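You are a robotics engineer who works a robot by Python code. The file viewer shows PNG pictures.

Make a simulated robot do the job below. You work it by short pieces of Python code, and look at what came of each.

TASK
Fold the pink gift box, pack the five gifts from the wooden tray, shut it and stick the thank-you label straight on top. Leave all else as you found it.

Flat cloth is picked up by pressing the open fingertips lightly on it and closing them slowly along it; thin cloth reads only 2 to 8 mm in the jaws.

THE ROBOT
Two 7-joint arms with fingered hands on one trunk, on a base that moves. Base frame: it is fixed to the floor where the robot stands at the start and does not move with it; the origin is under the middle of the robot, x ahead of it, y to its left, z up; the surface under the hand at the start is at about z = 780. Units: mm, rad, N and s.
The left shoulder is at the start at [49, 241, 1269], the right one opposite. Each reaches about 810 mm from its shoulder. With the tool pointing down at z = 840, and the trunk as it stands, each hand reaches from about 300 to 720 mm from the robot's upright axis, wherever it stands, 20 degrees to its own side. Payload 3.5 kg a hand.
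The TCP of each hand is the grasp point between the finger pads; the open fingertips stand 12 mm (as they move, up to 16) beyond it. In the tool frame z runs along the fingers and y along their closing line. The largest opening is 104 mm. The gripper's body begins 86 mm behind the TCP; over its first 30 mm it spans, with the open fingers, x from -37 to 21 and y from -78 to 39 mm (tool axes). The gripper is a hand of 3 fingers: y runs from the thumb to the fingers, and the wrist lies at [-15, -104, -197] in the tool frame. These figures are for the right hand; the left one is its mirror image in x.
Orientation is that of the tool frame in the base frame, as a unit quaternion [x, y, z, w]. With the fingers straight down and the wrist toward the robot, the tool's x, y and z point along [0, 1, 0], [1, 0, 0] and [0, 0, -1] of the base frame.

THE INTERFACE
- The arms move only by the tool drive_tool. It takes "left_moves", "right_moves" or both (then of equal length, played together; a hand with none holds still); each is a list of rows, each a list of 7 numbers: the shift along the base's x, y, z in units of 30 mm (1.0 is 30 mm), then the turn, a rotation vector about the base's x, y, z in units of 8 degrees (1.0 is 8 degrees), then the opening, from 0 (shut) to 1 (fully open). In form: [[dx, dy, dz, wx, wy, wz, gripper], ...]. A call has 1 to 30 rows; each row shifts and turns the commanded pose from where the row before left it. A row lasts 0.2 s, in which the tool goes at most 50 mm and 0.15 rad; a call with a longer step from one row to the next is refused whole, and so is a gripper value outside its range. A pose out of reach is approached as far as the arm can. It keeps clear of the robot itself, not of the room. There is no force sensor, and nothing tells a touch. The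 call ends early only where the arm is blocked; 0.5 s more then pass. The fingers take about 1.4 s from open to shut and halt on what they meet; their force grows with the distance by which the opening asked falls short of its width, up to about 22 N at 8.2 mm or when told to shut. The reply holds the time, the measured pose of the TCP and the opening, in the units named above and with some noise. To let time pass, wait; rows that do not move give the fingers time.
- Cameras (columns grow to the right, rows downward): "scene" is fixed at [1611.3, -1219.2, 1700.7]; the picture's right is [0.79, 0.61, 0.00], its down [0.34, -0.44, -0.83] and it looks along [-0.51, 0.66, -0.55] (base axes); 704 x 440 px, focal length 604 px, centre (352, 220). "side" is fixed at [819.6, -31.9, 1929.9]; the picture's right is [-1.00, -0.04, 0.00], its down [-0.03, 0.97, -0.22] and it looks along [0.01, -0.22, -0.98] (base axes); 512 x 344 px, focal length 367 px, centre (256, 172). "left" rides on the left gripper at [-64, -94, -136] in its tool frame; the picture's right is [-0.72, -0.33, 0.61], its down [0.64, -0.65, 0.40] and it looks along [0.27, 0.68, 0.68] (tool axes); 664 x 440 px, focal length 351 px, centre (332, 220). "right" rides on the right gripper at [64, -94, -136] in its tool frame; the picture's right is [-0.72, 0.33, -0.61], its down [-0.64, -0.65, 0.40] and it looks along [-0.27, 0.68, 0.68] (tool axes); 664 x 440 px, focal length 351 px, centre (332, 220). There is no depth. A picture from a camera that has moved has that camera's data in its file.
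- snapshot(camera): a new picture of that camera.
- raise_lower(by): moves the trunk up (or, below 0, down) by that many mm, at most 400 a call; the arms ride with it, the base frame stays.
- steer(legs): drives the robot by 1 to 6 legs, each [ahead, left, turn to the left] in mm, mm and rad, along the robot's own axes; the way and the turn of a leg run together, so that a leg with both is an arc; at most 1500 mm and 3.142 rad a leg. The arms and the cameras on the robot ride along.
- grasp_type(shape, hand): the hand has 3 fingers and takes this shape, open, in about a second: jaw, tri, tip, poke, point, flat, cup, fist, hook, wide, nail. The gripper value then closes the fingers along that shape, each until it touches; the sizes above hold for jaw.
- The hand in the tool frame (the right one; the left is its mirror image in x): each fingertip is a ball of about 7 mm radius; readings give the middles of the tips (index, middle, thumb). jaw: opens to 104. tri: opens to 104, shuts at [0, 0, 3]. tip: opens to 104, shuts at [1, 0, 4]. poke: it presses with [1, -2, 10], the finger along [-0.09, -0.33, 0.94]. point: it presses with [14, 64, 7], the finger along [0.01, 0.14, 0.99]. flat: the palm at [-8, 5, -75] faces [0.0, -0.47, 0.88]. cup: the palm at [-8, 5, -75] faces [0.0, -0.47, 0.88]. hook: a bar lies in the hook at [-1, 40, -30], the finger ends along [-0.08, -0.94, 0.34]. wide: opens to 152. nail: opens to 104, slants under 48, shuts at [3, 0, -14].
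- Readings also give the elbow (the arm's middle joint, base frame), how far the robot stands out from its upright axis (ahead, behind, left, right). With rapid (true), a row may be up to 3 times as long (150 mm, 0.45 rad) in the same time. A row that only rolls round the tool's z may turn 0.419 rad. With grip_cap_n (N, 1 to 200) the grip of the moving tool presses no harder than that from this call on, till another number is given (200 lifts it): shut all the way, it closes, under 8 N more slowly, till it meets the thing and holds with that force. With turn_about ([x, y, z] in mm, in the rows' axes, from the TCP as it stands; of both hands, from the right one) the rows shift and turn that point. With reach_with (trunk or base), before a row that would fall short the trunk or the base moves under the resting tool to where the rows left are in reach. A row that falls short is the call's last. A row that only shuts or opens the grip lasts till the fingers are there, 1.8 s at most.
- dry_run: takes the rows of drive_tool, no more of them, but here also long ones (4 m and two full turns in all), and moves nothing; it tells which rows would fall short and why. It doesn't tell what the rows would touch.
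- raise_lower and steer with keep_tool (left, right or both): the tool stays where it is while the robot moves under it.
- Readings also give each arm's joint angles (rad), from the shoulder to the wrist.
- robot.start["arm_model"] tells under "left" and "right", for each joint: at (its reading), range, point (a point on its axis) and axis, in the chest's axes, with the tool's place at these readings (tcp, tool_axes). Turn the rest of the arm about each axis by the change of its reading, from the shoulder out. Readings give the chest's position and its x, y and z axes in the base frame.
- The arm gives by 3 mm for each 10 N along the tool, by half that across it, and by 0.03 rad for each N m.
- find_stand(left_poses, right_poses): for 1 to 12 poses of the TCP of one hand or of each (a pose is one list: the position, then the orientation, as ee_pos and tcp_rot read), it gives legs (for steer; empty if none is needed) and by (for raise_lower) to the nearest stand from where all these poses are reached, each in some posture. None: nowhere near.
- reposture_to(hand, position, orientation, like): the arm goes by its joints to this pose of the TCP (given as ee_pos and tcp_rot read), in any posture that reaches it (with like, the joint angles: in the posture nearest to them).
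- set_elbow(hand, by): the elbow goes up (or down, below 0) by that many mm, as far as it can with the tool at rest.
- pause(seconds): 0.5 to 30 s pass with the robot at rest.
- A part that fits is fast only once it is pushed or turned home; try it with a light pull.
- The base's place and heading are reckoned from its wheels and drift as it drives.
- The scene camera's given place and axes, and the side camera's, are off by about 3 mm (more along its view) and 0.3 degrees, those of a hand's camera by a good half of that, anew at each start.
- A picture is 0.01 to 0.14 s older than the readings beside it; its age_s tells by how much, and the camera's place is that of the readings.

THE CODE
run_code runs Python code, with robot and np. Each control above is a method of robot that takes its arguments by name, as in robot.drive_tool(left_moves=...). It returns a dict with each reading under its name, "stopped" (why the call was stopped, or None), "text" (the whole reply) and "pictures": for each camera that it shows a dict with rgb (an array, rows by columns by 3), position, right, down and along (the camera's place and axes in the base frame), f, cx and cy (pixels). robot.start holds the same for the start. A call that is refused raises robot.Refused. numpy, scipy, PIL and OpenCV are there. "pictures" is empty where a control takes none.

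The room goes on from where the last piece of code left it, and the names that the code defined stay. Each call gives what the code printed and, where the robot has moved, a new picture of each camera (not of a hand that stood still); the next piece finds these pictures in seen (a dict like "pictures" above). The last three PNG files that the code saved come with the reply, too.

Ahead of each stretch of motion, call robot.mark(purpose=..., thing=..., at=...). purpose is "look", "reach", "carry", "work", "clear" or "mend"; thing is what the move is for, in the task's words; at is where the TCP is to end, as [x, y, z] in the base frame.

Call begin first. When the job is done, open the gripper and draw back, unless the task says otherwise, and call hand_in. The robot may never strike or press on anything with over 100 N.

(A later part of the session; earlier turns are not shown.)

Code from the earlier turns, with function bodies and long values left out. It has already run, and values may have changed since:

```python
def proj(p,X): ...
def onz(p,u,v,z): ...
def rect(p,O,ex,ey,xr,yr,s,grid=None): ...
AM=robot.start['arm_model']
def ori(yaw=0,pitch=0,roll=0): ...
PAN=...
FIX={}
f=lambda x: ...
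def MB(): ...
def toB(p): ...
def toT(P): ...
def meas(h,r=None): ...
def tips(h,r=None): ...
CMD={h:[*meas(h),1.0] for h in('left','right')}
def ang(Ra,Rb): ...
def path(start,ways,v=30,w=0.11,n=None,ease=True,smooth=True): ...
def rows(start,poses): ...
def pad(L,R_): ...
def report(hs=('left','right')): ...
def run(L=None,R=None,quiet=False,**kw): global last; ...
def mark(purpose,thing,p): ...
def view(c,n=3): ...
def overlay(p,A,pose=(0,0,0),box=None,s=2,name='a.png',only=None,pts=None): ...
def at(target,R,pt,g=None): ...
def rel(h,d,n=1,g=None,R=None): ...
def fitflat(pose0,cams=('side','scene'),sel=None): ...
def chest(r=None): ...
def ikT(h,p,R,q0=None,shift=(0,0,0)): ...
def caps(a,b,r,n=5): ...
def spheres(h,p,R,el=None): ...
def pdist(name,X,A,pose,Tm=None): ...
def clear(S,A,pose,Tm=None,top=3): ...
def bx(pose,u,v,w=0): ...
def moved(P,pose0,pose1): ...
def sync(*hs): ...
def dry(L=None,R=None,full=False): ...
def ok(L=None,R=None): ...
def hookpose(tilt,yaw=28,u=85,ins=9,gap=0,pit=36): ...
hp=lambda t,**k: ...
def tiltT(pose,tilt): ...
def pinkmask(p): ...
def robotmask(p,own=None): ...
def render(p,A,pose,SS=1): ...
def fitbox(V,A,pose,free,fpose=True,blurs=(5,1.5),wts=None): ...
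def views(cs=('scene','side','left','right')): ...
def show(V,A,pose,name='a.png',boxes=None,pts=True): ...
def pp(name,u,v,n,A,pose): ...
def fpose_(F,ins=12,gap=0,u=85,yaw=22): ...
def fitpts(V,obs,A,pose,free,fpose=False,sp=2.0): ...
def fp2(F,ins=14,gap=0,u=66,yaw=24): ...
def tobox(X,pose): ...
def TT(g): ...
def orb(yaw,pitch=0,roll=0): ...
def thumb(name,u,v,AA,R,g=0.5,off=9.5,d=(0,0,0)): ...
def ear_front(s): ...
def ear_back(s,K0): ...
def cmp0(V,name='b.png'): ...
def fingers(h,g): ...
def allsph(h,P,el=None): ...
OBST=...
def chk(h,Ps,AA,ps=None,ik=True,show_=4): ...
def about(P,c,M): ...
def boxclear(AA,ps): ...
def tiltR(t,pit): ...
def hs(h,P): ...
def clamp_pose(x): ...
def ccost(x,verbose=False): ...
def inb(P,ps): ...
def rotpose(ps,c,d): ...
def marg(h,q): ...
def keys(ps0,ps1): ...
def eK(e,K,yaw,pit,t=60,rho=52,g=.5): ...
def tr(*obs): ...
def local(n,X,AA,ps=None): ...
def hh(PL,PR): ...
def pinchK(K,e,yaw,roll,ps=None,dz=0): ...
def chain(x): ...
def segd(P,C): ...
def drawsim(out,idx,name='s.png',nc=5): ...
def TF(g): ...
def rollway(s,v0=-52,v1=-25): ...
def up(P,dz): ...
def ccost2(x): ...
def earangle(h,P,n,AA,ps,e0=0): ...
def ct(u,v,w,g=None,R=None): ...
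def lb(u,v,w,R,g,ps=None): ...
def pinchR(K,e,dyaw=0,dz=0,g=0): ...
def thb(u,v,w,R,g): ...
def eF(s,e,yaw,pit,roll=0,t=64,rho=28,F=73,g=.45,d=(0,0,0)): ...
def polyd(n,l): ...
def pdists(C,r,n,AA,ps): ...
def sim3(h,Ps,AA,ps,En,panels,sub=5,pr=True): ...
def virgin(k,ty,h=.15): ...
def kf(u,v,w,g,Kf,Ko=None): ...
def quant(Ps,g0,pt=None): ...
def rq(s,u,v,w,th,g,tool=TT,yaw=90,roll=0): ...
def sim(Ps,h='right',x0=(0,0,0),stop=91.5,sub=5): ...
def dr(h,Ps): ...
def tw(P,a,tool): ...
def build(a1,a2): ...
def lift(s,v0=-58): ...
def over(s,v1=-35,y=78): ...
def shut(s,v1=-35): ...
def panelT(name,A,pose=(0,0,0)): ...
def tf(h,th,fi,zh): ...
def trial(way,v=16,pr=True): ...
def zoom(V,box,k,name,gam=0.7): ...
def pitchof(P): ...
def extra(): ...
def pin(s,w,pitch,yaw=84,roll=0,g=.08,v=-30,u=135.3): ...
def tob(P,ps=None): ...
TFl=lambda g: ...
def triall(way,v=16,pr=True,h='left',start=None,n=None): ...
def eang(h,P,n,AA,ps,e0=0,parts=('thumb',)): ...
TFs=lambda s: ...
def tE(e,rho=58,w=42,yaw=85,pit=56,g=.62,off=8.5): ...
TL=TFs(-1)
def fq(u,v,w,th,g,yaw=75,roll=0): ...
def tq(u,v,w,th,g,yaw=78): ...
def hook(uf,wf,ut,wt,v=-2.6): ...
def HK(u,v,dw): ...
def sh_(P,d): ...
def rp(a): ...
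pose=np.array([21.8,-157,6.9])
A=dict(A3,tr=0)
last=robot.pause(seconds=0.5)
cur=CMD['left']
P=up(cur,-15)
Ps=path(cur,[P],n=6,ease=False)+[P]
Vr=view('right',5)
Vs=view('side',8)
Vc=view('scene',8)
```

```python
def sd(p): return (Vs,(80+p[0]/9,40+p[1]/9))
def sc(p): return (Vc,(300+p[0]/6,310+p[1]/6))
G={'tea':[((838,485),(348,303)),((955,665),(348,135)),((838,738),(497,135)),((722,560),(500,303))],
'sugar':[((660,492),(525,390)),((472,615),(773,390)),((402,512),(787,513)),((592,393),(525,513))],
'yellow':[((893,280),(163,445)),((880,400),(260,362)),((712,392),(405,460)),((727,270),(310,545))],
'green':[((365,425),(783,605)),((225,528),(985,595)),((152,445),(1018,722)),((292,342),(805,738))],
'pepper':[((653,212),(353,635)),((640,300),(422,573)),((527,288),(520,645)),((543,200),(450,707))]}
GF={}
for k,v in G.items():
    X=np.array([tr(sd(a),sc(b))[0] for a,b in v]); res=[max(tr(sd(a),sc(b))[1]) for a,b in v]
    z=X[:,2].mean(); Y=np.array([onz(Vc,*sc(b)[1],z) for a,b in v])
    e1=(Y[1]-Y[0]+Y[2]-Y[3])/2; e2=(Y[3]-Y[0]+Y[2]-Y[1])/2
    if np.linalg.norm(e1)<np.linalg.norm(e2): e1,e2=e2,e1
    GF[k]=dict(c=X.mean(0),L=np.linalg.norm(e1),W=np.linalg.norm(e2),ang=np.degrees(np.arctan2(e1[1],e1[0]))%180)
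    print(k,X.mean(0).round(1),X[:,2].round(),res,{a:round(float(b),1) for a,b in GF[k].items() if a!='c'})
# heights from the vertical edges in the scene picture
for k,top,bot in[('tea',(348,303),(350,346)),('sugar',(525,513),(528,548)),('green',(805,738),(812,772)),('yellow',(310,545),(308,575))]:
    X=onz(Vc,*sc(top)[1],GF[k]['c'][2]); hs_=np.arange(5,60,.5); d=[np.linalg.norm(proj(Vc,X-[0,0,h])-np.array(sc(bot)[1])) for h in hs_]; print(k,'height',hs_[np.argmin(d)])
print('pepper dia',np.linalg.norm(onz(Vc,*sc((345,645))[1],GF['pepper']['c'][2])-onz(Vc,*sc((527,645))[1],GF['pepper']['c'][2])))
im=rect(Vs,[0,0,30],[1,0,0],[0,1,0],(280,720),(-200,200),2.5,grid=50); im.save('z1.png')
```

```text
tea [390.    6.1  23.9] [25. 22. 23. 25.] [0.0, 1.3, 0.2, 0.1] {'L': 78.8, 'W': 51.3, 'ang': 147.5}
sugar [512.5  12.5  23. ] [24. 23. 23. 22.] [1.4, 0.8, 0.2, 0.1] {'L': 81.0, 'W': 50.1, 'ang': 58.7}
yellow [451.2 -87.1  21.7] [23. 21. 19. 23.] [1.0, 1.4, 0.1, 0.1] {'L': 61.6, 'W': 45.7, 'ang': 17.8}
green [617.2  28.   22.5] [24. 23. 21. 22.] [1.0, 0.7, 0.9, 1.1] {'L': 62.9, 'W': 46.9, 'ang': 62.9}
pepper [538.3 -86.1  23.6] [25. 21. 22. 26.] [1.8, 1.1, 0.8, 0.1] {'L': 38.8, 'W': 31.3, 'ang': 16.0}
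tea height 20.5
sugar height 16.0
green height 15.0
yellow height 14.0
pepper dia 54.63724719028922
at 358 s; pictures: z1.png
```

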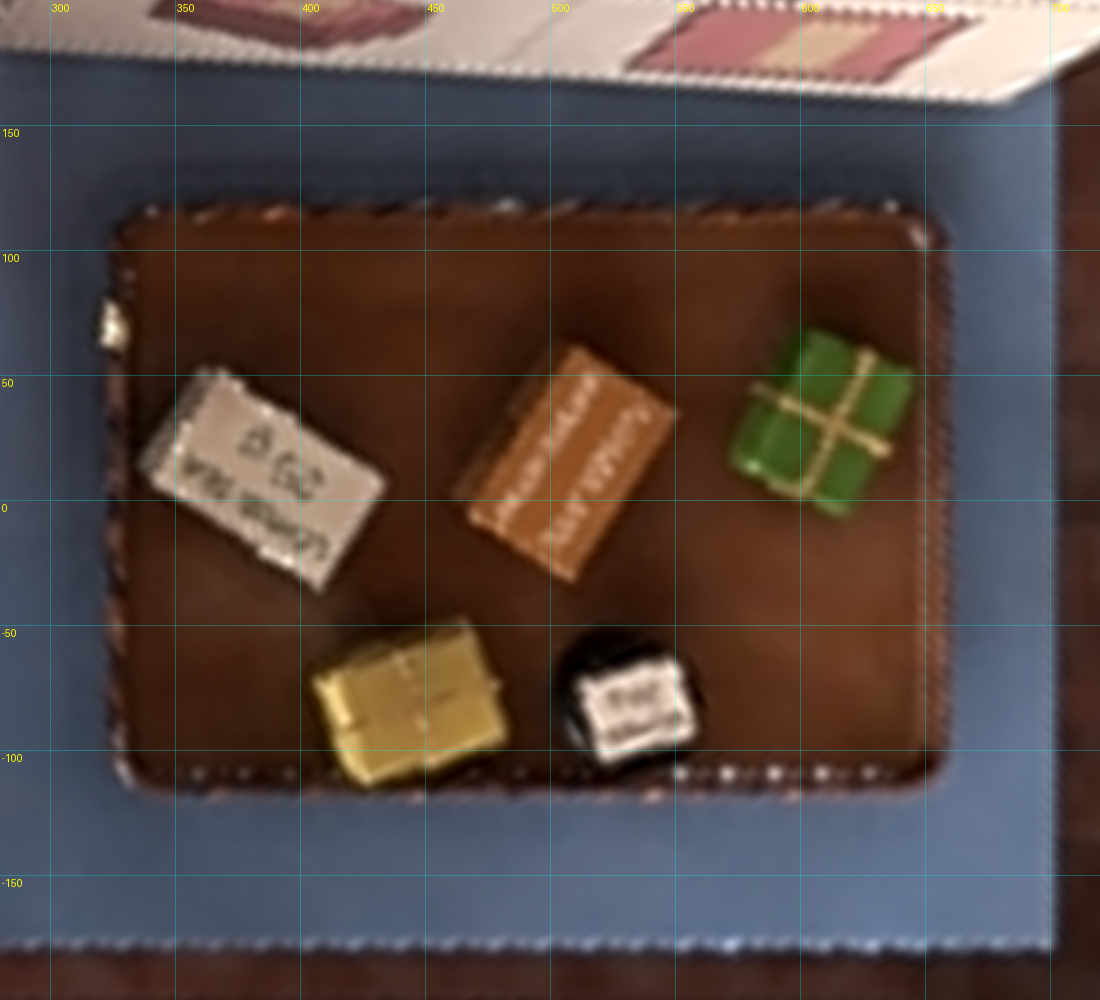

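```python
print(PAN['dR'][3],PAN['tuck'][3],PAN['lid'][3],PAN['K'][3],PAN['F'][3]); print(OBST); c,C=chest(); print(c.round(),C.round(2))
def gp(k,yaw,w=16.5,g=.6,pitch=0,roll=0): return (np.r_[GF[k]['c'][:2],w],ori(yaw,pitch,roll),g)
rng=np.random.default_rng(0)
def ikbest(h,P,shift=(0,0,0),n=14,q0=None):
    rg=np.array(AM[h]['range']); best=None
    for i in range(n):
        q=(np.array(last[h+'_joint angles']) if q0 is None else q0) if i==0 else rg[:,0]+(rg[:,1]-rg[:,0])*(.2+.6*rng.random(7))
        q,e,er,el=ikT(h,P[0],P[1],q,shift)
        if i==0: first=(round(e),np.round(q,1).tolist())
        m=marg(h,q)[0]-e
        if best is None or m>best[0]: best=(m,q,e)
    return first,round(best[2]),np.round(best[1],1).tolist()
for sh in [(0,0,0),(150,0,0),(250,0,0)]:
    print(sh)
    for k,ys in dict(tea=(57.5,-32.5),sugar=(58.7,-31),yellow=(107.8,-72),green=(62.9,-27),pepper=(70,)).items():
        for y in ys: print('  ',k,y,ikbest('right',gp(k,y),sh,n=1)[0])
```

```text
[(117.5, 163), (138, 168), (156, 183), (172, 204), (187, 229), (187, 290), (117.5, 314)] [(-113, 320), (113, 320), (113, 370), (108, 384), (93, 392.5), (-93, 392.5), (-108, 384), (-113, 370)] [(-117.5, 160), (117.5, 160), (117.5, 320), (-117.5, 320)] [(-125.5, 81.5), (125.5, 81.5), (125.5, 160), (-125.5, 160)] [(-125.5, -81.5), (125.5, -81.5), (125.5, -159.5), (9, -159.5), (0, -150), (-9, -159.5), (-125.5, -159.5)]
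{'block': ([-372, 128, 0], [-255, 240, 72]), 'label': ([-375, 88, 66], [-283, 212, 76]), 'tray': ([322, -150, 0], [660, 135, 24]), 'card': ([280, 175, 0], [700, 375, 280])}
[  -9. -488.  440.] [[-0.01 -1.   -0.  ]
 [ 0.99 -0.02  0.12]
 [-0.12 -0.    0.99]]
(0, 0, 0)
   tea 57.5 (0, [1.0, 0.9, -1.2, 0.9, -1.1, 1.0, 1.8])
   tea -32.5 (41, [0.3, 0.1, 0.5, 1.5, -2.8, 1.1, 3.0])
   sugar 58.7 (45, [1.2, 0.7, -1.0, 0.1, -1.2, 1.4, 1.3])
   sugar -31 (20, [0.5, 0.4, 0.5, 1.2, -2.8, 1.1, 3.0])
   yellow 107.8 (0, [1.1, 0.9, -1.4, 0.6, -1.1, 1.6, 0.8])
   yellow -72 (77, [0.2, -0.3, 1.1, 1.9, -2.8, 0.9, 3.0])
   green 62.9 (81, [1.2, 0.8, -0.6, 0.1, -1.5, 1.3, 1.1])
   green -27 (0, [0.8, 0.7, 0.1, 0.6, -2.6, 0.8, 3.0])
   pepper 70 (9, [1.0, 0.9, -0.9, 0.4, -1.1, 1.5, 1.1])
(150, 0, 0)
   tea 57.5 (0, [1.0, 0.8, -1.3, 1.3, -1.5, 0.7, 2.4])
   tea -32.5 (65, [0.2, -0.1, 0.5, 1.7, -2.8, 1.0, 3.0])
   sugar 58.7 (0, [1.0, 0.9, -1.2, 1.0, -1.2, 0.9, 1.8])
   sugar -31 (43, [0.3, 0.1, 0.5, 1.5, -2.8, 1.1, 3.0])
   yellow 107.8 (0, [1.1, 0.9, -1.3, 1.2, -1.2, 1.3, 1.4])
   yellow -72 (115, [0.1, -0.4, 1.0, 1.9, -2.8, 0.9, 3.0])
   green 62.9 (39, [1.1, 0.8, -1.0, 0.5, -1.2, 1.3, 1.4])
   green -27 (21, [0.5, 0.3, 0.5, 1.2, -2.8, 1.1, 3.0])
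   pepper 70 (0, [0.8, 1.2, -1.2, 1.3, -1.0, 0.9, 1.7])
(250, 0, 0)
   tea 57.5 (0, [0.8, 0.6, -0.9, 1.4, -2.0, 0.9, 2.6])
   tea -32.5 (79, [0.1, -0.3, 0.4, 1.7, -2.8, 0.9, 3.0])
   sugar 58.7 (0, [1.0, 0.8, -1.3, 1.2, -1.4, 0.8, 2.2])
   sugar -31 (59, [0.3, -0.1, 0.5, 1.7, -2.8, 1.1, 3.0])
   yellow 107.8 (0, [1.1, 0.8, -1.3, 1.4, -1.3, 1.1, 1.6])
   yellow -72 (153, [0.1, -0.4, 0.8, 1.8, -2.8, 0.8, 3.0])
   green 62.9 (0, [1.1, 0.8, -1.2, 0.7, -1.1, 1.1, 1.7])
   green -27 (37, [0.4, 0.2, 0.5, 1.4, -2.8, 1.1, 3.0])
   pepper 70 (0, [0.9, 1.1, -1.3, 1.6, -1.3, 0.8, 2.0])
at 358 s; pictures: none, as the robot has not moved
```

```python
PICK=dict(tea=57.5,sugar=58.7,yellow=107.8,green=62.9,pepper=80)
PLACE=dict(sugar=(-45,33),pepper=(-45,-40),tea=(50,40),green=(52,-30))
q00=np.array([1.0,0.8,-1.3,1.3,-1.5,0.7,2.4])
def mg(h,P,sh,q0):
    q,e,er,el=ikT(h,P[0],P[1],q0,sh); return q,e
for sh in [(160,40,0),(200,40,0),(200,0,0),(160,70,0),(200,70,0),(230,40,0)]:
    o=[]
    for k,y in PICK.items():
        q,e=mg('right',gp(k,y),sh,q00); o.append((k[:3],round(e),round(float(q[3]),2)))
    print(sh,o)
    for bp in [(110,-70,7),(130,-70,10),(110,-50,10)]:
        o=[]
        for k,(u,v) in PLACE.items():
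            for w in (15,125):
                q,e=mg('right',lb(u,v,w,ori(90),.6,np.array(bp,float)),sh,q00); o.append((round(e),round(float(q[4]),1),round(float(q[6]),1)))
        print('    ',bp,o)
```

```text
(160, 40, 0) [('tea', 0, 1.54), ('sug', 0, 1.25), ('yel', 0, 1.46), ('gre', 0, 0.5), ('pep', 0, 1.43)]
     (110, -70, 7) [(0, -1.6, 2.3), (0, -1.6, 2.5), (0, -2.0, 2.5), (0, -1.9, 2.8), (0, -1.5, 2.2), (0, -1.5, 2.4), (0, -1.8, 2.4), (0, -1.7, 2.6)]
     (130, -70, 10) [(0, -1.6, 2.2), (0, -1.5, 2.5), (0, -1.9, 2.5), (0, -1.8, 2.7), (0, -1.5, 2.1), (0, -1.4, 2.3), (0, -1.7, 2.3), (0, -1.6, 2.5)]
     (110, -50, 10) [(0, -1.5, 2.1), (0, -1.5, 2.4), (0, -1.8, 2.4), (0, -1.8, 2.7), (0, -1.4, 2.0), (0, -1.4, 2.2), (0, -1.6, 2.3), (0, -1.5, 2.5)]
(200, 40, 0) [('tea', 0, 1.57), ('sug', 0, 1.35), ('yel', 0, 1.53), ('gre', 0, 0.83), ('pep', 0, 1.54)]
     (110, -70, 7) [(0, -1.6, 2.3), (0, -1.6, 2.5), (0, -2.0, 2.6), (0, -2.0, 2.8), (0, -1.5, 2.2), (0, -1.5, 2.4), (0, -1.9, 2.5), (0, -1.8, 2.7)]
     (130, -70, 10) [(0, -1.6, 2.2), (0, -1.5, 2.5), (0, -2.0, 2.5), (0, -1.9, 2.7), (0, -1.5, 2.1), (0, -1.4, 2.3), (0, -1.7, 2.4), (0, -1.6, 2.6)]
     (110, -50, 10) [(0, -1.5, 2.1), (0, -1.5, 2.4), (0, -1.8, 2.5), (0, -1.8, 2.7), (0, -1.4, 2.0), (0, -1.4, 2.3), (0, -1.7, 2.3), (0, -1.6, 2.5)]
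(200, 0, 0) [('tea', 0, 1.37), ('sug', 0, 1.12), ('yel', 0, 1.32), ('gre', 28, 0.06), ('pep', 0, 1.37)]
     (110, -70, 7) [(0, -1.4, 2.0), (0, -1.4, 2.3), (0, -1.8, 2.5), (0, -1.8, 2.7), (0, -1.4, 2.0), (0, -1.4, 2.3), (0, -1.7, 2.3), (0, -1.6, 2.5)]
     (130, -70, 10) [(0, -1.4, 2.0), (0, -1.4, 2.3), (0, -1.7, 2.4), (0, -1.7, 2.6), (0, -1.4, 1.9), (0, -1.3, 2.2), (0, -1.6, 2.2), (0, -1.5, 2.4)]
     (110, -50, 10) [(43, -1.4, 1.6), (0, -1.3, 2.2), (0, -1.6, 2.3), (0, -1.6, 2.5), (0, -1.3, 1.8), (0, -1.3, 2.1), (0, -1.5, 2.1), (0, -1.5, 2.4)]
(160, 70, 0) [('tea', 0, 1.67), ('sug', 0, 1.4), ('yel', 0, 1.59), ('gre', 0, 0.82), ('pep', 0, 1.55)]
     (110, -70, 7) [(0, -1.8, 2.4), (0, -1.7, 2.7), (0, -2.2, 2.6), (0, -2.1, 2.8), (0, -1.6, 2.3), (0, -1.6, 2.5), (0, -1.9, 2.5), (0, -1.8, 2.7)]
     (130, -70, 10) [(0, -1.7, 2.4), (0, -1.6, 2.6), (0, -2.1, 2.5), (0, -2.0, 2.8), (0, -1.6, 2.2), (0, -1.5, 2.4), (0, -1.8, 2.4), (0, -1.7, 2.6)]
     (110, -50, 10) [(0, -1.6, 2.3), (0, -1.6, 2.5), (0, -2.0, 2.5), (0, -1.9, 2.7), (0, -1.5, 2.1), (0, -1.4, 2.3), (0, -1.8, 2.4), (0, -1.6, 2.6)]
(200, 70, 0) [('tea', 0, 1.71), ('sug', 0, 1.49), ('yel', 0, 1.66), ('gre', 0, 1.04), ('pep', 0, 1.66)]
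     (110, -70, 7) [(0, -1.8, 2.4), (0, -1.7, 2.7), (0, -2.2, 2.6), (0, -2.1, 2.8), (0, -1.7, 2.3), (0, -1.6, 2.6), (0, -2.0, 2.5), (0, -1.9, 2.7)]
     (130, -70, 10) [(0, -1.7, 2.4), (0, -1.7, 2.6), (0, -2.1, 2.6), (0, -2.0, 2.8), (0, -1.6, 2.2), (0, -1.5, 2.5), (0, -1.9, 2.4), (0, -1.8, 2.7)]
     (110, -50, 10) [(0, -1.6, 2.3), (0, -1.6, 2.5), (0, -2.0, 2.5), (0, -1.9, 2.7), (0, -1.5, 2.2), (0, -1.5, 2.4), (0, -1.8, 2.4), (0, -1.7, 2.6)]
(230, 40, 0) [('tea', 0, 1.59), ('sug', 0, 1.41), ('yel', 0, 1.56), ('gre', 0, 0.97), ('pep', 0, 1.62)]
     (110, -70, 7) [(0, -1.6, 2.2), (0, -1.6, 2.5), (0, -2.0, 2.6), (0, -2.0, 2.8), (0, -1.5, 2.2), (0, -1.5, 2.5), (0, -1.9, 2.5), (0, -1.8, 2.7)]
     (130, -70, 10) [(0, -1.5, 2.2), (0, -1.5, 2.5), (0, -2.0, 2.5), (0, -1.9, 2.7), (0, -1.5, 2.1), (0, -1.4, 2.4), (0, -1.8, 2.4), (0, -1.7, 2.6)]
     (110, -50, 10) [(0, -1.4, 2.0), (0, -1.4, 2.4), (0, -1.8, 2.5), (0, -1.8, 2.7), (0, -1.4, 2.0), (0, -1.4, 2.3), (0, -1.7, 2.3), (0, -1.6, 2.6)]
at 358 s; pictures: none, as the robot has not moved
```

```python
A.update(SL=90,rL=85,IL=95,eFL=90,eKL=90)
p1=np.array([120,-55,8.])
L0=up(CMD['left'],3.5); R0_=up(CMD['right'],12)
ts=np.arange(1,10)/9; ts=.4*ts+.6*(3*ts**2-2*ts**3)
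Ls=[L0]*3+[moved(L0,pose,pose+(p1-pose)*t) for t in ts]; Rs=[R0_]*3+[moved(R0_,pose,pose+(p1-pose)*t) for t in ts]
Ls+=[Ls[-1]]*2; Rs+=[up(Rs[-1],-6),up(Rs[-1],-11)]
print(dr('left',Ls),'|',dr('right',Rs))
mark('carry','gift box',Ls[-1][0]); run(Ls,Rs,grip_cap_n=200)
V=views(); A3,ps3=fitbox(V,A,p1,['K','F','lid'])
show(V,A3,ps3,boxes={'scene':(130,70,450,390),'side':(130,10,380,260)})
```

```text
every row is in reach | every row is in reach
left p [  0.  -85.9  15.7] err [ 0.1  1.1 -1.4] rot [-0.2 -0.2  0. ] w 9.7 q [ 0.6   0.19 -0.75  1.51  0.89 -1.19 -0.67]
   tips [[11.6, -90.3, 12.8], [9.3, -73.4, 13.6], [-6.8, -89.3, 14.3]] tool [[-6.9, 10.1, 3.5], [10.1, 11.7, 2.7], [-1.8, -7.5, 1.0]] elb [-293. -315.  183.]
right p [140.8 -40.9  14.3] err [-2.   2.2  6.3] rot [0.1 0.3 0.3] w 64.0 q [ 1.01  0.68 -1.26  1.36 -1.48  0.93  2.09]
   tips [[100.1, -43.3, 10.8], [103.9, -27.3, 12.1], [181.8, -45.6, 10.8]] tool [[6.0, 40.3, 3.7], [-10.2, 38.0, 2.4], [1.0, -41.2, 3.2]] elb [ 397. -258.  288.]
pose [122.5 -55.7   8.2] {'K': 82.4, 'lid': 3.2, 'F': 86.4, 'tuck': 0.7, 'eFL': 90.0, 'eFR': 90.0, 'eKR': 90.0, 'eKL': 90.0, 'dL': 3.5, 'dR': 0.0, 'SR': 90.0, 'tl': 0.0, 'rR': 85.0, 'IR': 95.0, 'SL': 90.0, 'tr': 0.0, 'rL': 85.0, 'IL': 95.0}
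at 361 s; pictures: scene, right, left, side, a.png, l.png, r.png
```

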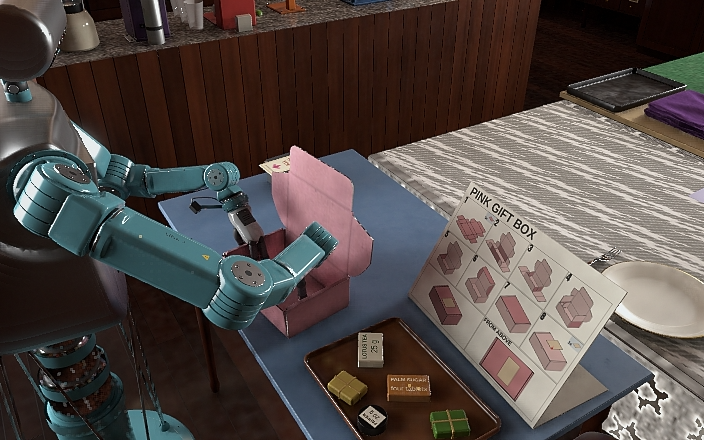

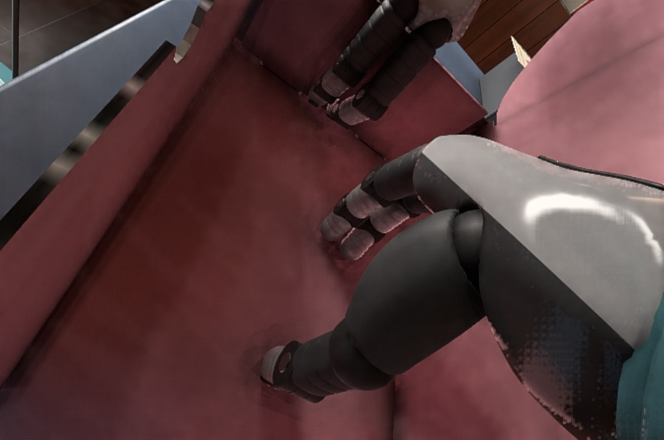

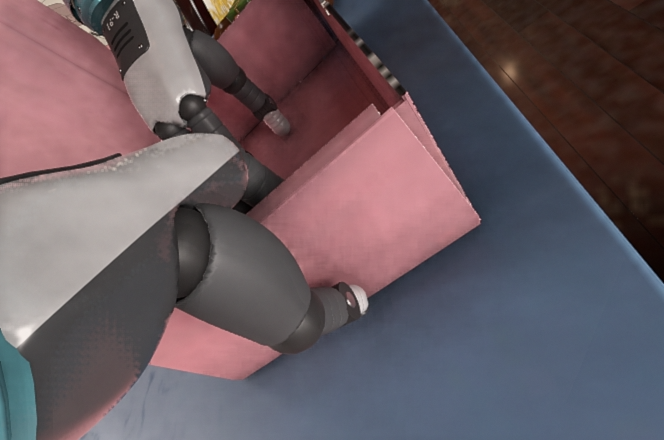

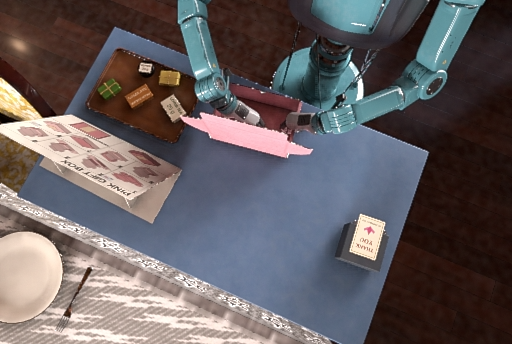

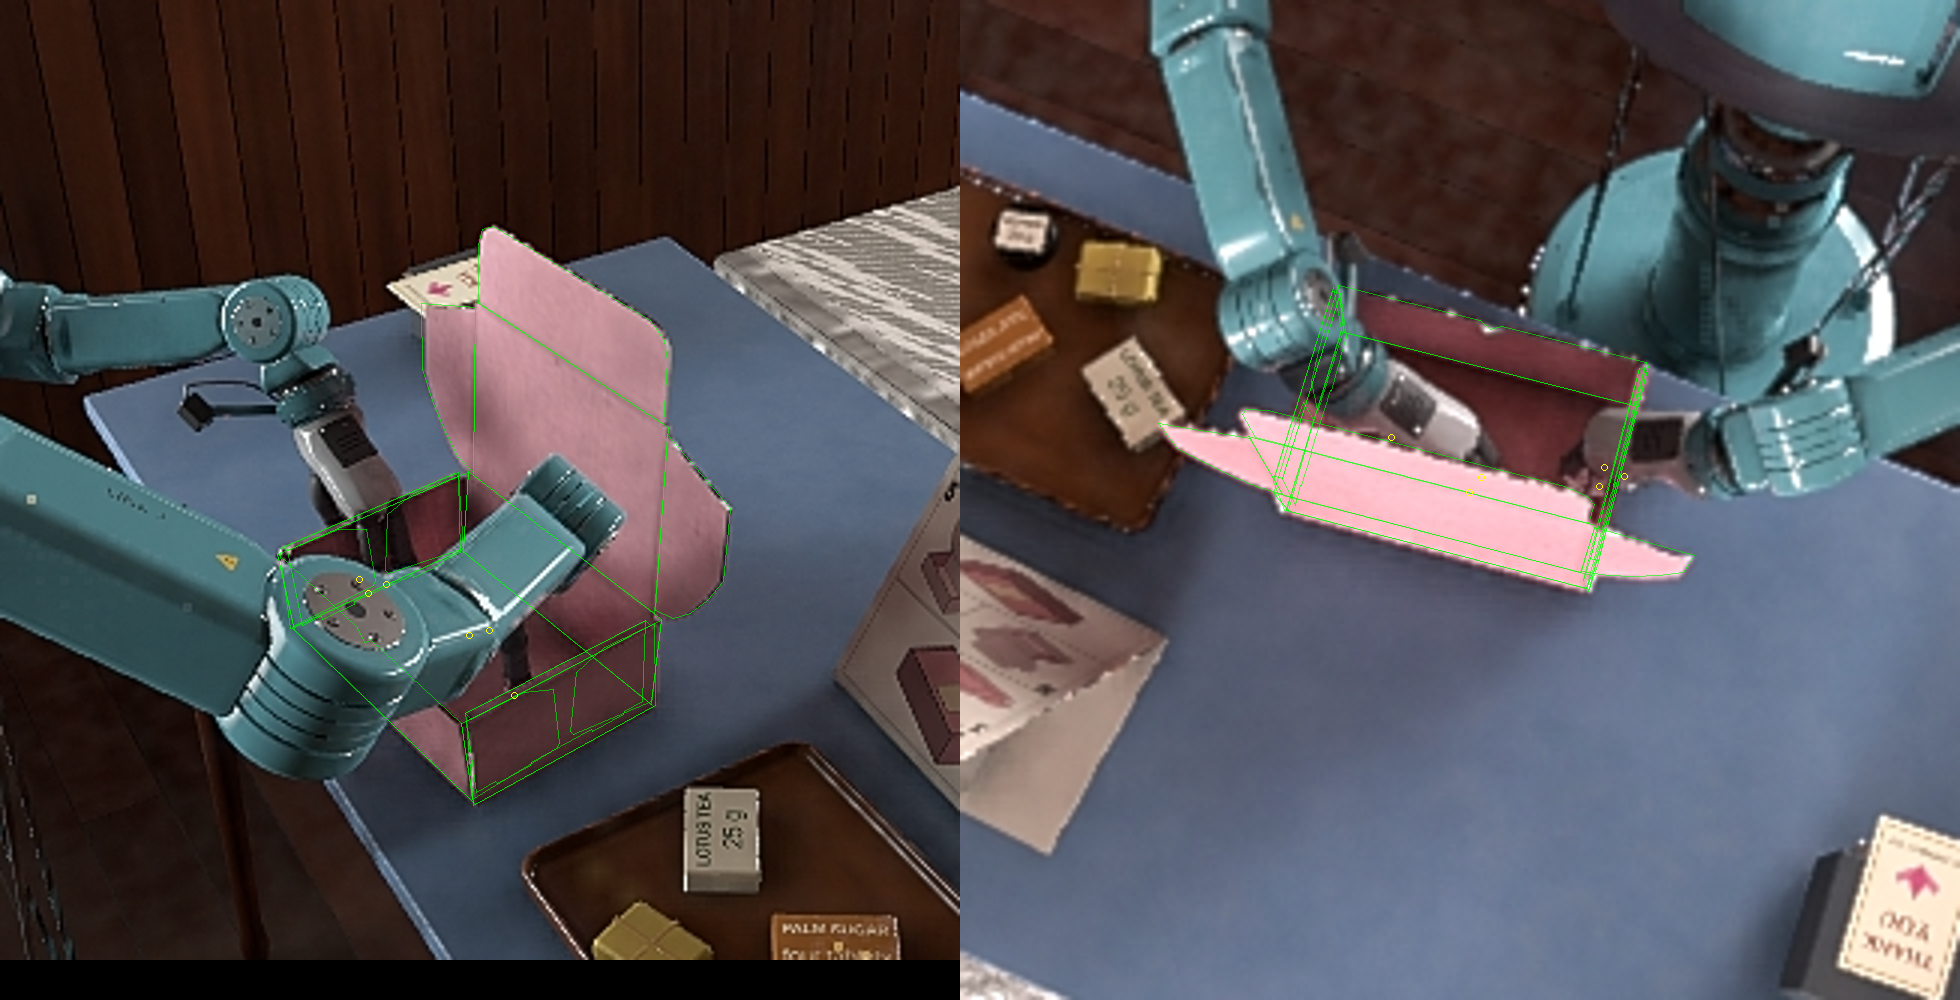

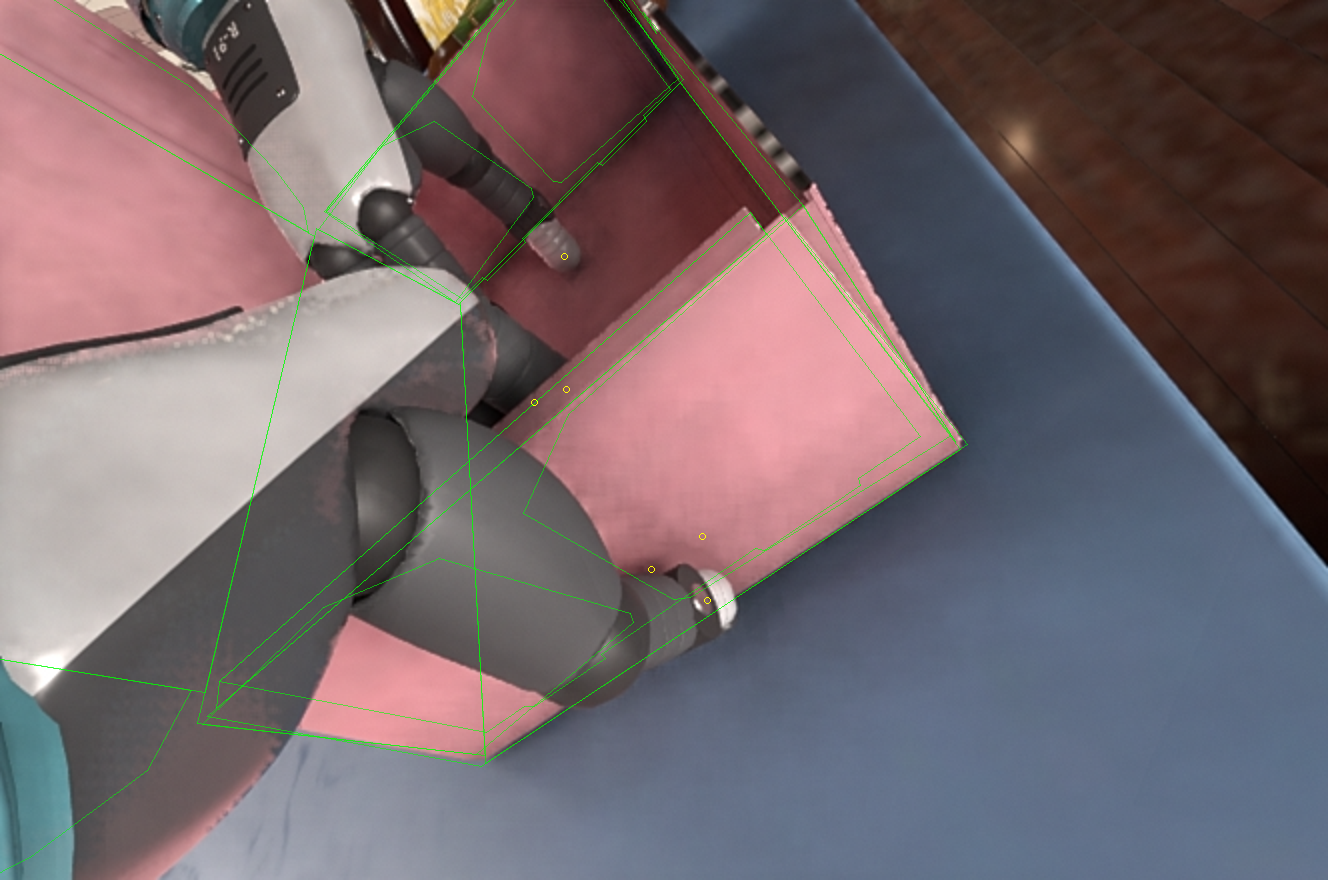

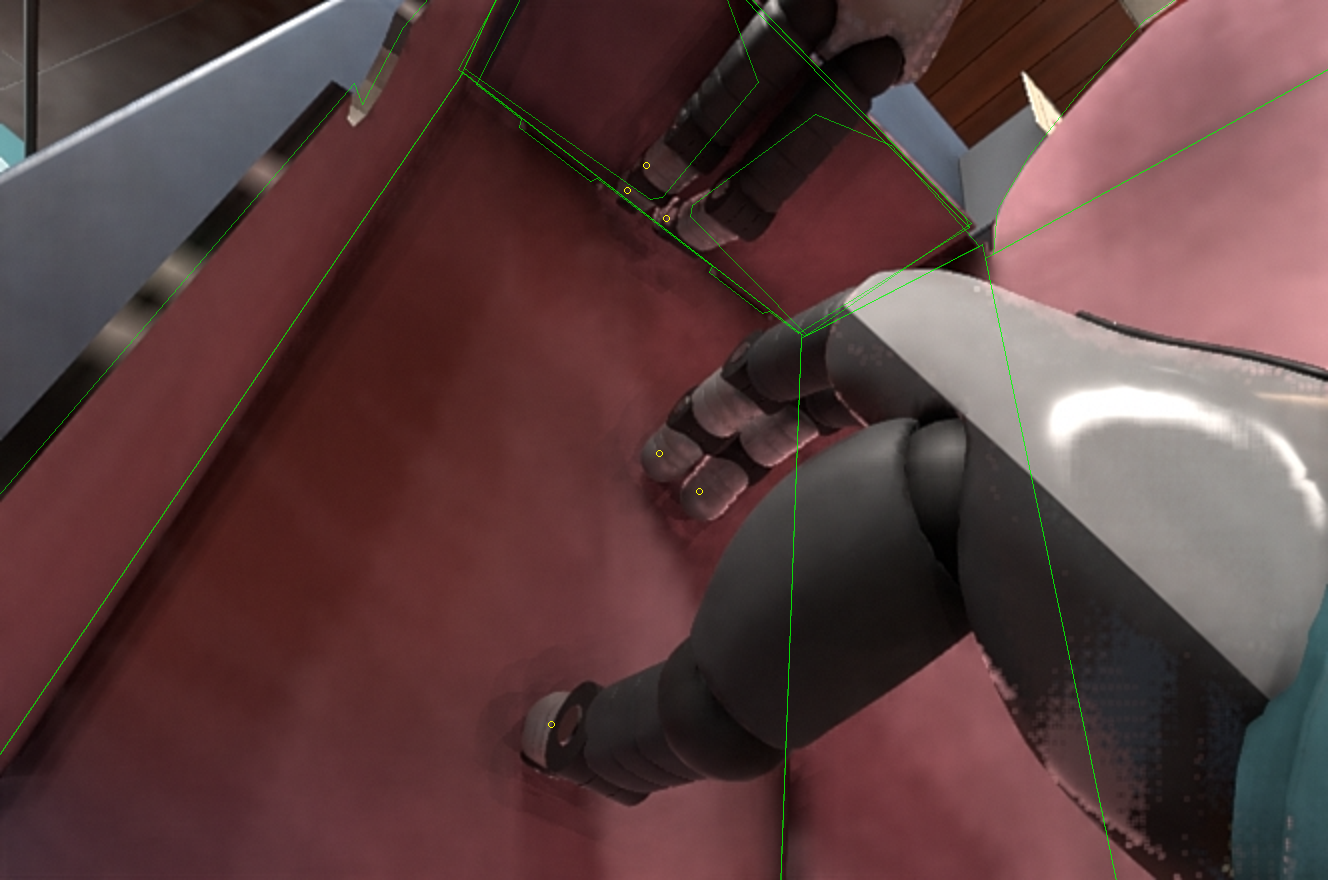

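```python
pose=np.array([121.5,-55.5,8.2]); A.update(K=84.5,lid=0.5,F=85.5,dL=1,dR=0); ANC=(*meas('right'),CMD['right'][2])
def lidpt(u,s,n,AA=None):
    "box-frame point: u across, s along the lid from its hinge, n toward the inside"
    R,t=panelT('lid',A if AA is None else AA,(0,0,0)); return R@np.array([u,160+s,n])+t
def flappt(sg,s,d,e,off=8.3,AA=None):
    e=np.radians(e); return lidpt(sg*(117.5+d*np.cos(e)+off*np.sin(e)),s,d*np.sin(e)-off*np.cos(e),AA)
def Ryz(y,z):
    z=np.array(z,float); z/=np.linalg.norm(z); y=np.array(y,float); y-=z*(y@z); y/=np.linalg.norm(y); return np.c_[np.cross(y,z),y,z]
cl=tob(CMD['left'])
o0=[(cl[0],cl[1],.2),(cl[0],cl[1],.32)]
o1=(cl[0]+[-1,0,62],cl[1],.32); o2=fq(118,-12,104,8,.32,90); o3=fq(126,-8,97,8,.32,92); o4=fq(126,-8,83,8,.32,92)
PsO=[inb(P,pose) for P in o0]; PsO+=triall([o1,o2,o3],v=25,start=PsO[-1],pr=False); chk('left',PsO[2:],A); PsO+=path(PsO[-1],[inb(o4,pose)],n=3,ease=False)
Rf=Ryz((0.05,1,.15),(.9,.08,-.42)); g=.7
def fp(e,s=50,d=43,off=8.3,R=Rf,g=g): return at(flappt(-1,s,d,e,off),R,TL(g),g)
st=fp(0,off=15)
W=[up(o3,12),at([-175,35,135],Ryz((.7,.7,.15),(.45,-.2,-.87)),TL(.55),.55),at(flappt(-1,54,88,0,8),Rf,TL(g),g),st]
PsF=triall(W,v=30,start=PsO[-1]); chk('left',PsF,A,show_=4)
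PsG=triall([fp(e) for e in(10,25,45,65,85,100,108)],n=11,start=PsF[-1])
print(dr('left',PsO+PsF),len(PsO+PsF))
En={'dL':virgin(8,100,.3),'lid':virgin(12.5,157,.45)}
res=sim3('left',[PsF[-1]]+PsG,dict(A,lid=0.,dL=0.),pose,En,['dL','lid']); print(min(hh(P,ANC) for P in PsG))
chk('left',PsG[-1:],res[-1])
```

```text
chk left 5 ikerr 0 [('fing', 'IL', 8, '@3'), ('fing', 'rL', 8, '@4'), ('thumb', 'SL', 11, '@0'), ('palm', 'rL', 12, '@0'), ('thumb', 'rL', 14, '@2'), ('thenar', 'rL', 23, '@0')]
19 [(0, -0.9, 1.2, -0.6), (0, -1.0, 1.3, -0.3), (0, -0.9, 1.3, 0.0), (0, -0.8, 1.2, 0.3), (0, -0.7, 1.1, 0.5), (0, -0.6, 1.0, 0.7), (0, -0.6, 0.7, 0.8)] (0, -0.6, 0.7, 0.8)
 chk left 19 ikerr 0 [('fing', 'dL', 3, '@14'), ('fing', 'rL', 20, '@0'), ('fing', 'IL', 24, '@0'), ('palm', 'dL', 26, '@18')]
11 [(0, -0.3, 0.9, 0.5), (0, -0.5, 0.7, 0.8), (0, -0.5, 0.5, 1.0), (0, -0.6, 0.4, 1.1)] (0, -0.6, 0.3, 1.1)
every row is in reach 29
0 {'dL': 0, 'lid': 0} [] low thumb 107
1 {'dL': 2, 'lid': 2} ['fing-dL@[-157, 217, -8]'] low thumb 107
2 {'dL': 7, 'lid': 7} ['fing-dL@[-157, 217, -8]'] low thumb 108
3 {'dL': 12, 'lid': 12} ['fing-dL@[-156, 218, -8]'] low thumb 109
4 {'dL': 12, 'lid': 19} ['fing-dL@[-153, 220, -8]'] low thumb 109
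5 {'dL': 17, 'lid': 24} ['fing-dL@[-149, 223, -8]'] low thumb 110
6 {'dL': 23, 'lid': 27} ['fing-dL@[-152, 211, -8]'] low thumb 110
7 {'dL': 24, 'lid': 35} ['fing-dL@[-146, 214, -8]'] low thumb 111
8 {'dL': 8, 'lid': 48} ['fing-dL@[-139, 217, -8]'] low thumb 111
9 {'dL': 11, 'lid': 49} ['palm-dL@[-198, 269, -21]'] low thumb 112
10 {'dL': 14, 'lid': 52} ['palm-dL@[-202, 283, -19]'] low thumb 112
11 {'dL': 17, 'lid': 52} ['thenar-dL@[-181, 305, 3]!-2', 'fing-lid@[-116, 219, -8]'] low thumb 112
(100, np.str_('fing'), np.str_('palm'))
 chk left 1 ikerr 0 [('thenar', 'dL', -2, '@0'), ('palm', 'dL', -1, '@0'), ('fing', 'lid', -1, '@0'), ('fing', 'dL', 6, '@0'), ('thumb', 'dL', 7, '@0')]
at 361 s; pictures: scene, side
```

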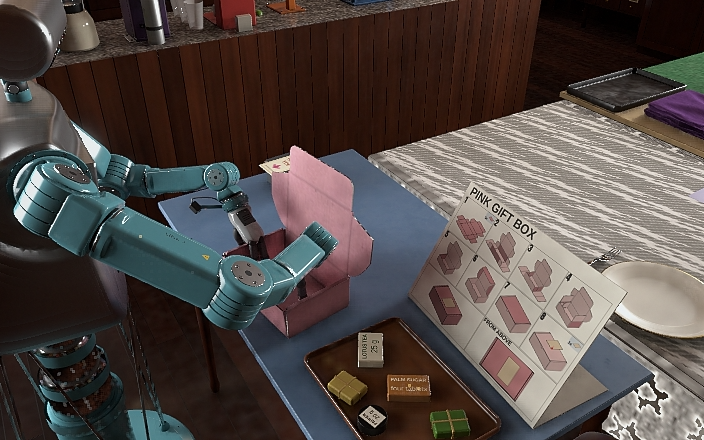

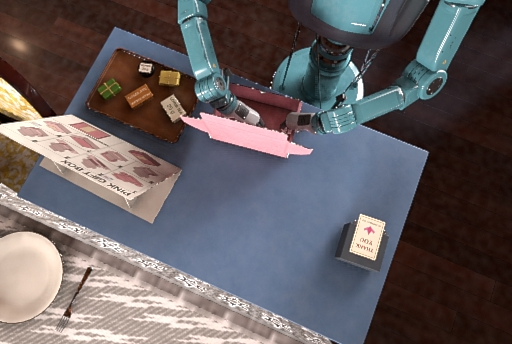

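```python
Rf=Ryz((0.0,1,-.25),(.97,.06,-.15)); g=.7
TM=lambda g:[11,52*g+7,4.]
def fp(e,s=33,d=40,off=8.3,R=Rf,g=g): return at(flappt(-1,s,d,e,off),R,TM(g),g)
st=fp(0,off=15); print([np.round(st[0]+st[1]@np.array([x,52*g+7,4])) for x in(-6,11)])
W=[up(o3,12),at([-178,35,128],Ryz((.7,.7,0),(.5,-.25,-.8)),TL(.55),.55),at(flappt(-1,36,84,0,10),Rf,TM(g),g),st]
PsF=triall(W,v=30,start=PsO[-1]); chk('left',PsF,A,show_=4)
PsG=triall([fp(e) for e in(10,25,45,65,85,100,110)],n=11,start=PsF[-1])
print(dr('left',(PsO+PsF)[:30]),len(PsO+PsF))
for ly in(157,125):
    En={'dL':virgin(8,100,.3),'lid':virgin(12.5,ly,.45)}
    res=sim3('left',[PsF[-1]]+PsG,dict(A,lid=0.,dL=0.),pose,En,['dL','lid'])
print(min(hh(P,ANC) for P in PsG)); chk('left',PsG[-1:],res[-1])
```

```text
[array([-155.,  111.,  127.]), array([-158.,  107.,  111.])]
23 [(0, -0.9, 1.2, -0.6), (0, -1.0, 1.3, -0.3), (0, -0.9, 1.3, -0.0), (0, -0.8, 1.3, 0.3), (0, -0.7, 1.3, 0.4), (0, -0.6, 1.3, 0.6), (0, -0.5, 1.2, 0.9), (0, -0.5, 1.0, 1.1)] (0, -0.5, 0.8, 1.2)
 chk left 23 ikerr 0 [('fing', 'dL', 3, '@16'), ('fing', 'rL', 20, '@0'), ('fing', 'IL', 24, '@0'), ('palm', 'dL', 26, '@22')]
11 [(0, -0.3, 0.9, 1.0), (0, -0.5, 0.7, 1.2), (0, -0.5, 0.6, 1.3), (0, -0.5, 0.5, 1.4)] (0, -0.6, 0.5, 1.4)
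every row is in reach 33
0 {'dL': 0, 'lid': 0} [] low fing 101
1 {'dL': 2, 'lid': 1} ['fing-dL@[-158, 193, -8]'] low fing 102
2 {'dL': 10, 'lid': 5} ['fing-dL@[-157, 193, -8]'] low fing 103
3 {'dL': 20, 'lid': 7} ['fing-dL@[-157, 194, -8]'] low fing 103
4 {'dL': 31, 'lid': 6} ['fing-dL@[-157, 195, -8]'] low fing 104
5 {'dL': 43, 'lid': 6} ['fing-dL@[-156, 195, -8]'] low fing 105
6 {'dL': 55, 'lid': 5} ['fing-dL@[-156, 195, -8]'] low fing 105
7 {'dL': 66, 'lid': 6} ['fing-dL@[-151, 213, -8]'] low fing 106
8 {'dL': 80, 'lid': 2} ['fing-dL@[-154, 211, -8]'] low fing 106
9 {'dL': 92, 'lid': 0} ['fing-dL@[-156, 209, -8]'] low fing 106
10 {'dL': 102, 'lid': -3} ['fing-dL@[-158, 208, -8]'] low fing 106
11 {'dL': 112, 'lid': -4} ['fing-dL@[-160, 206, -8]'] low fing 106
0 {'dL': 0, 'lid': 0} [] low fing 101
1 {'dL': 2, 'lid': 1} ['fing-dL@[-158, 193, -8]'] low fing 102
2 {'dL': 10, 'lid': 5} ['fing-dL@[-157, 193, -8]'] low fing 103
3 {'dL': 20, 'lid': 7} ['fing-dL@[-157, 194, -8]'] low fing 103
4 {'dL': 31, 'lid': 6} ['fing-dL@[-157, 195, -8]'] low fing 104
5 {'dL': 43, 'lid': 6} ['fing-dL@[-156, 195, -8]'] low fing 105
6 {'dL': 55, 'lid': 5} ['fing-dL@[-156, 195, -8]'] low fing 105
7 {'dL': 66, 'lid': 6} ['fing-dL@[-151, 213, -8]'] low fing 106
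8 {'dL': 80, 'lid': 2} ['fing-dL@[-154, 211, -8]'] low fing 106
9 {'dL': 92, 'lid': 0} ['fing-dL@[-156, 209, -8]'] low fing 106
10 {'dL': 102, 'lid': -3} ['fing-dL@[-158, 208, -8]'] low fing 106
11 {'dL': 112, 'lid': -4} ['fing-dL@[-160, 206, -8]'] low fing 106
(92, np.str_('fing'), np.str_('fing'))
 chk left 1 ikerr 0 [('fing', 'dL', 0, '@0')]
at 361 s; pictures: scene, side
```

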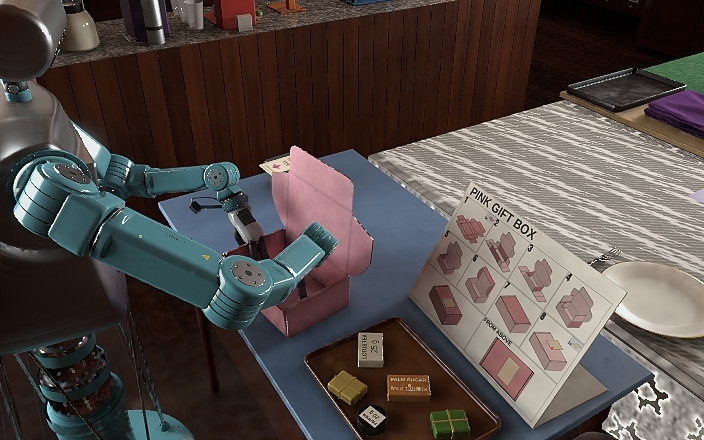

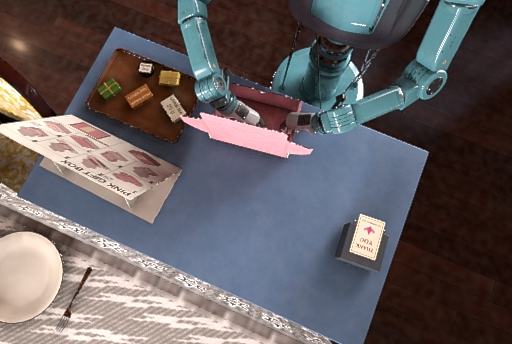

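```python
mark('clear','left inner wall of the gift box',PsO[1][0]); run(PsO[:2],None,quiet=True)
Vr=view('right',3); zoom(Vr,(210,0,510,200),4,'z0.png',.55)
mark('work','top of the left wall of the gift box',PsO[-1][0]); run(PsO[2:]+PsO[-1:],None); extra()
print([np.round(tobox(t,pose),1) for t in tips('left')])
Vr=view('right',5); zoom(Vr,(210,0,510,200),4,'z1.png',.55)
```

```text
left p [-24.1 -86.7  88.3] err [ 1.5 -0.3  4.6] rot [-0.  -0.7 -0. ] w 33.4 q [ 0.68  0.31 -0.7   1.67  1.13 -1.29 -0.72]
   tips [[-0.2, -90.4, 88.6], [-1.2, -73.4, 87.4], [-48.0, -89.5, 81.8]] tool [[-6.2, 23.1, 3.2], [10.8, 23.8, 4.5], [-0.2, -24.8, 2.8]] elb [-327. -298.  200.]
[]
[array([-125.5,  -17.2,   88.6]), array([-124. ,   -0.2,   87.4]), array([-172.6,   -9.5,   81.8])]
at 365 s; pictures: scene, left, side, z0.png, z1.png
```

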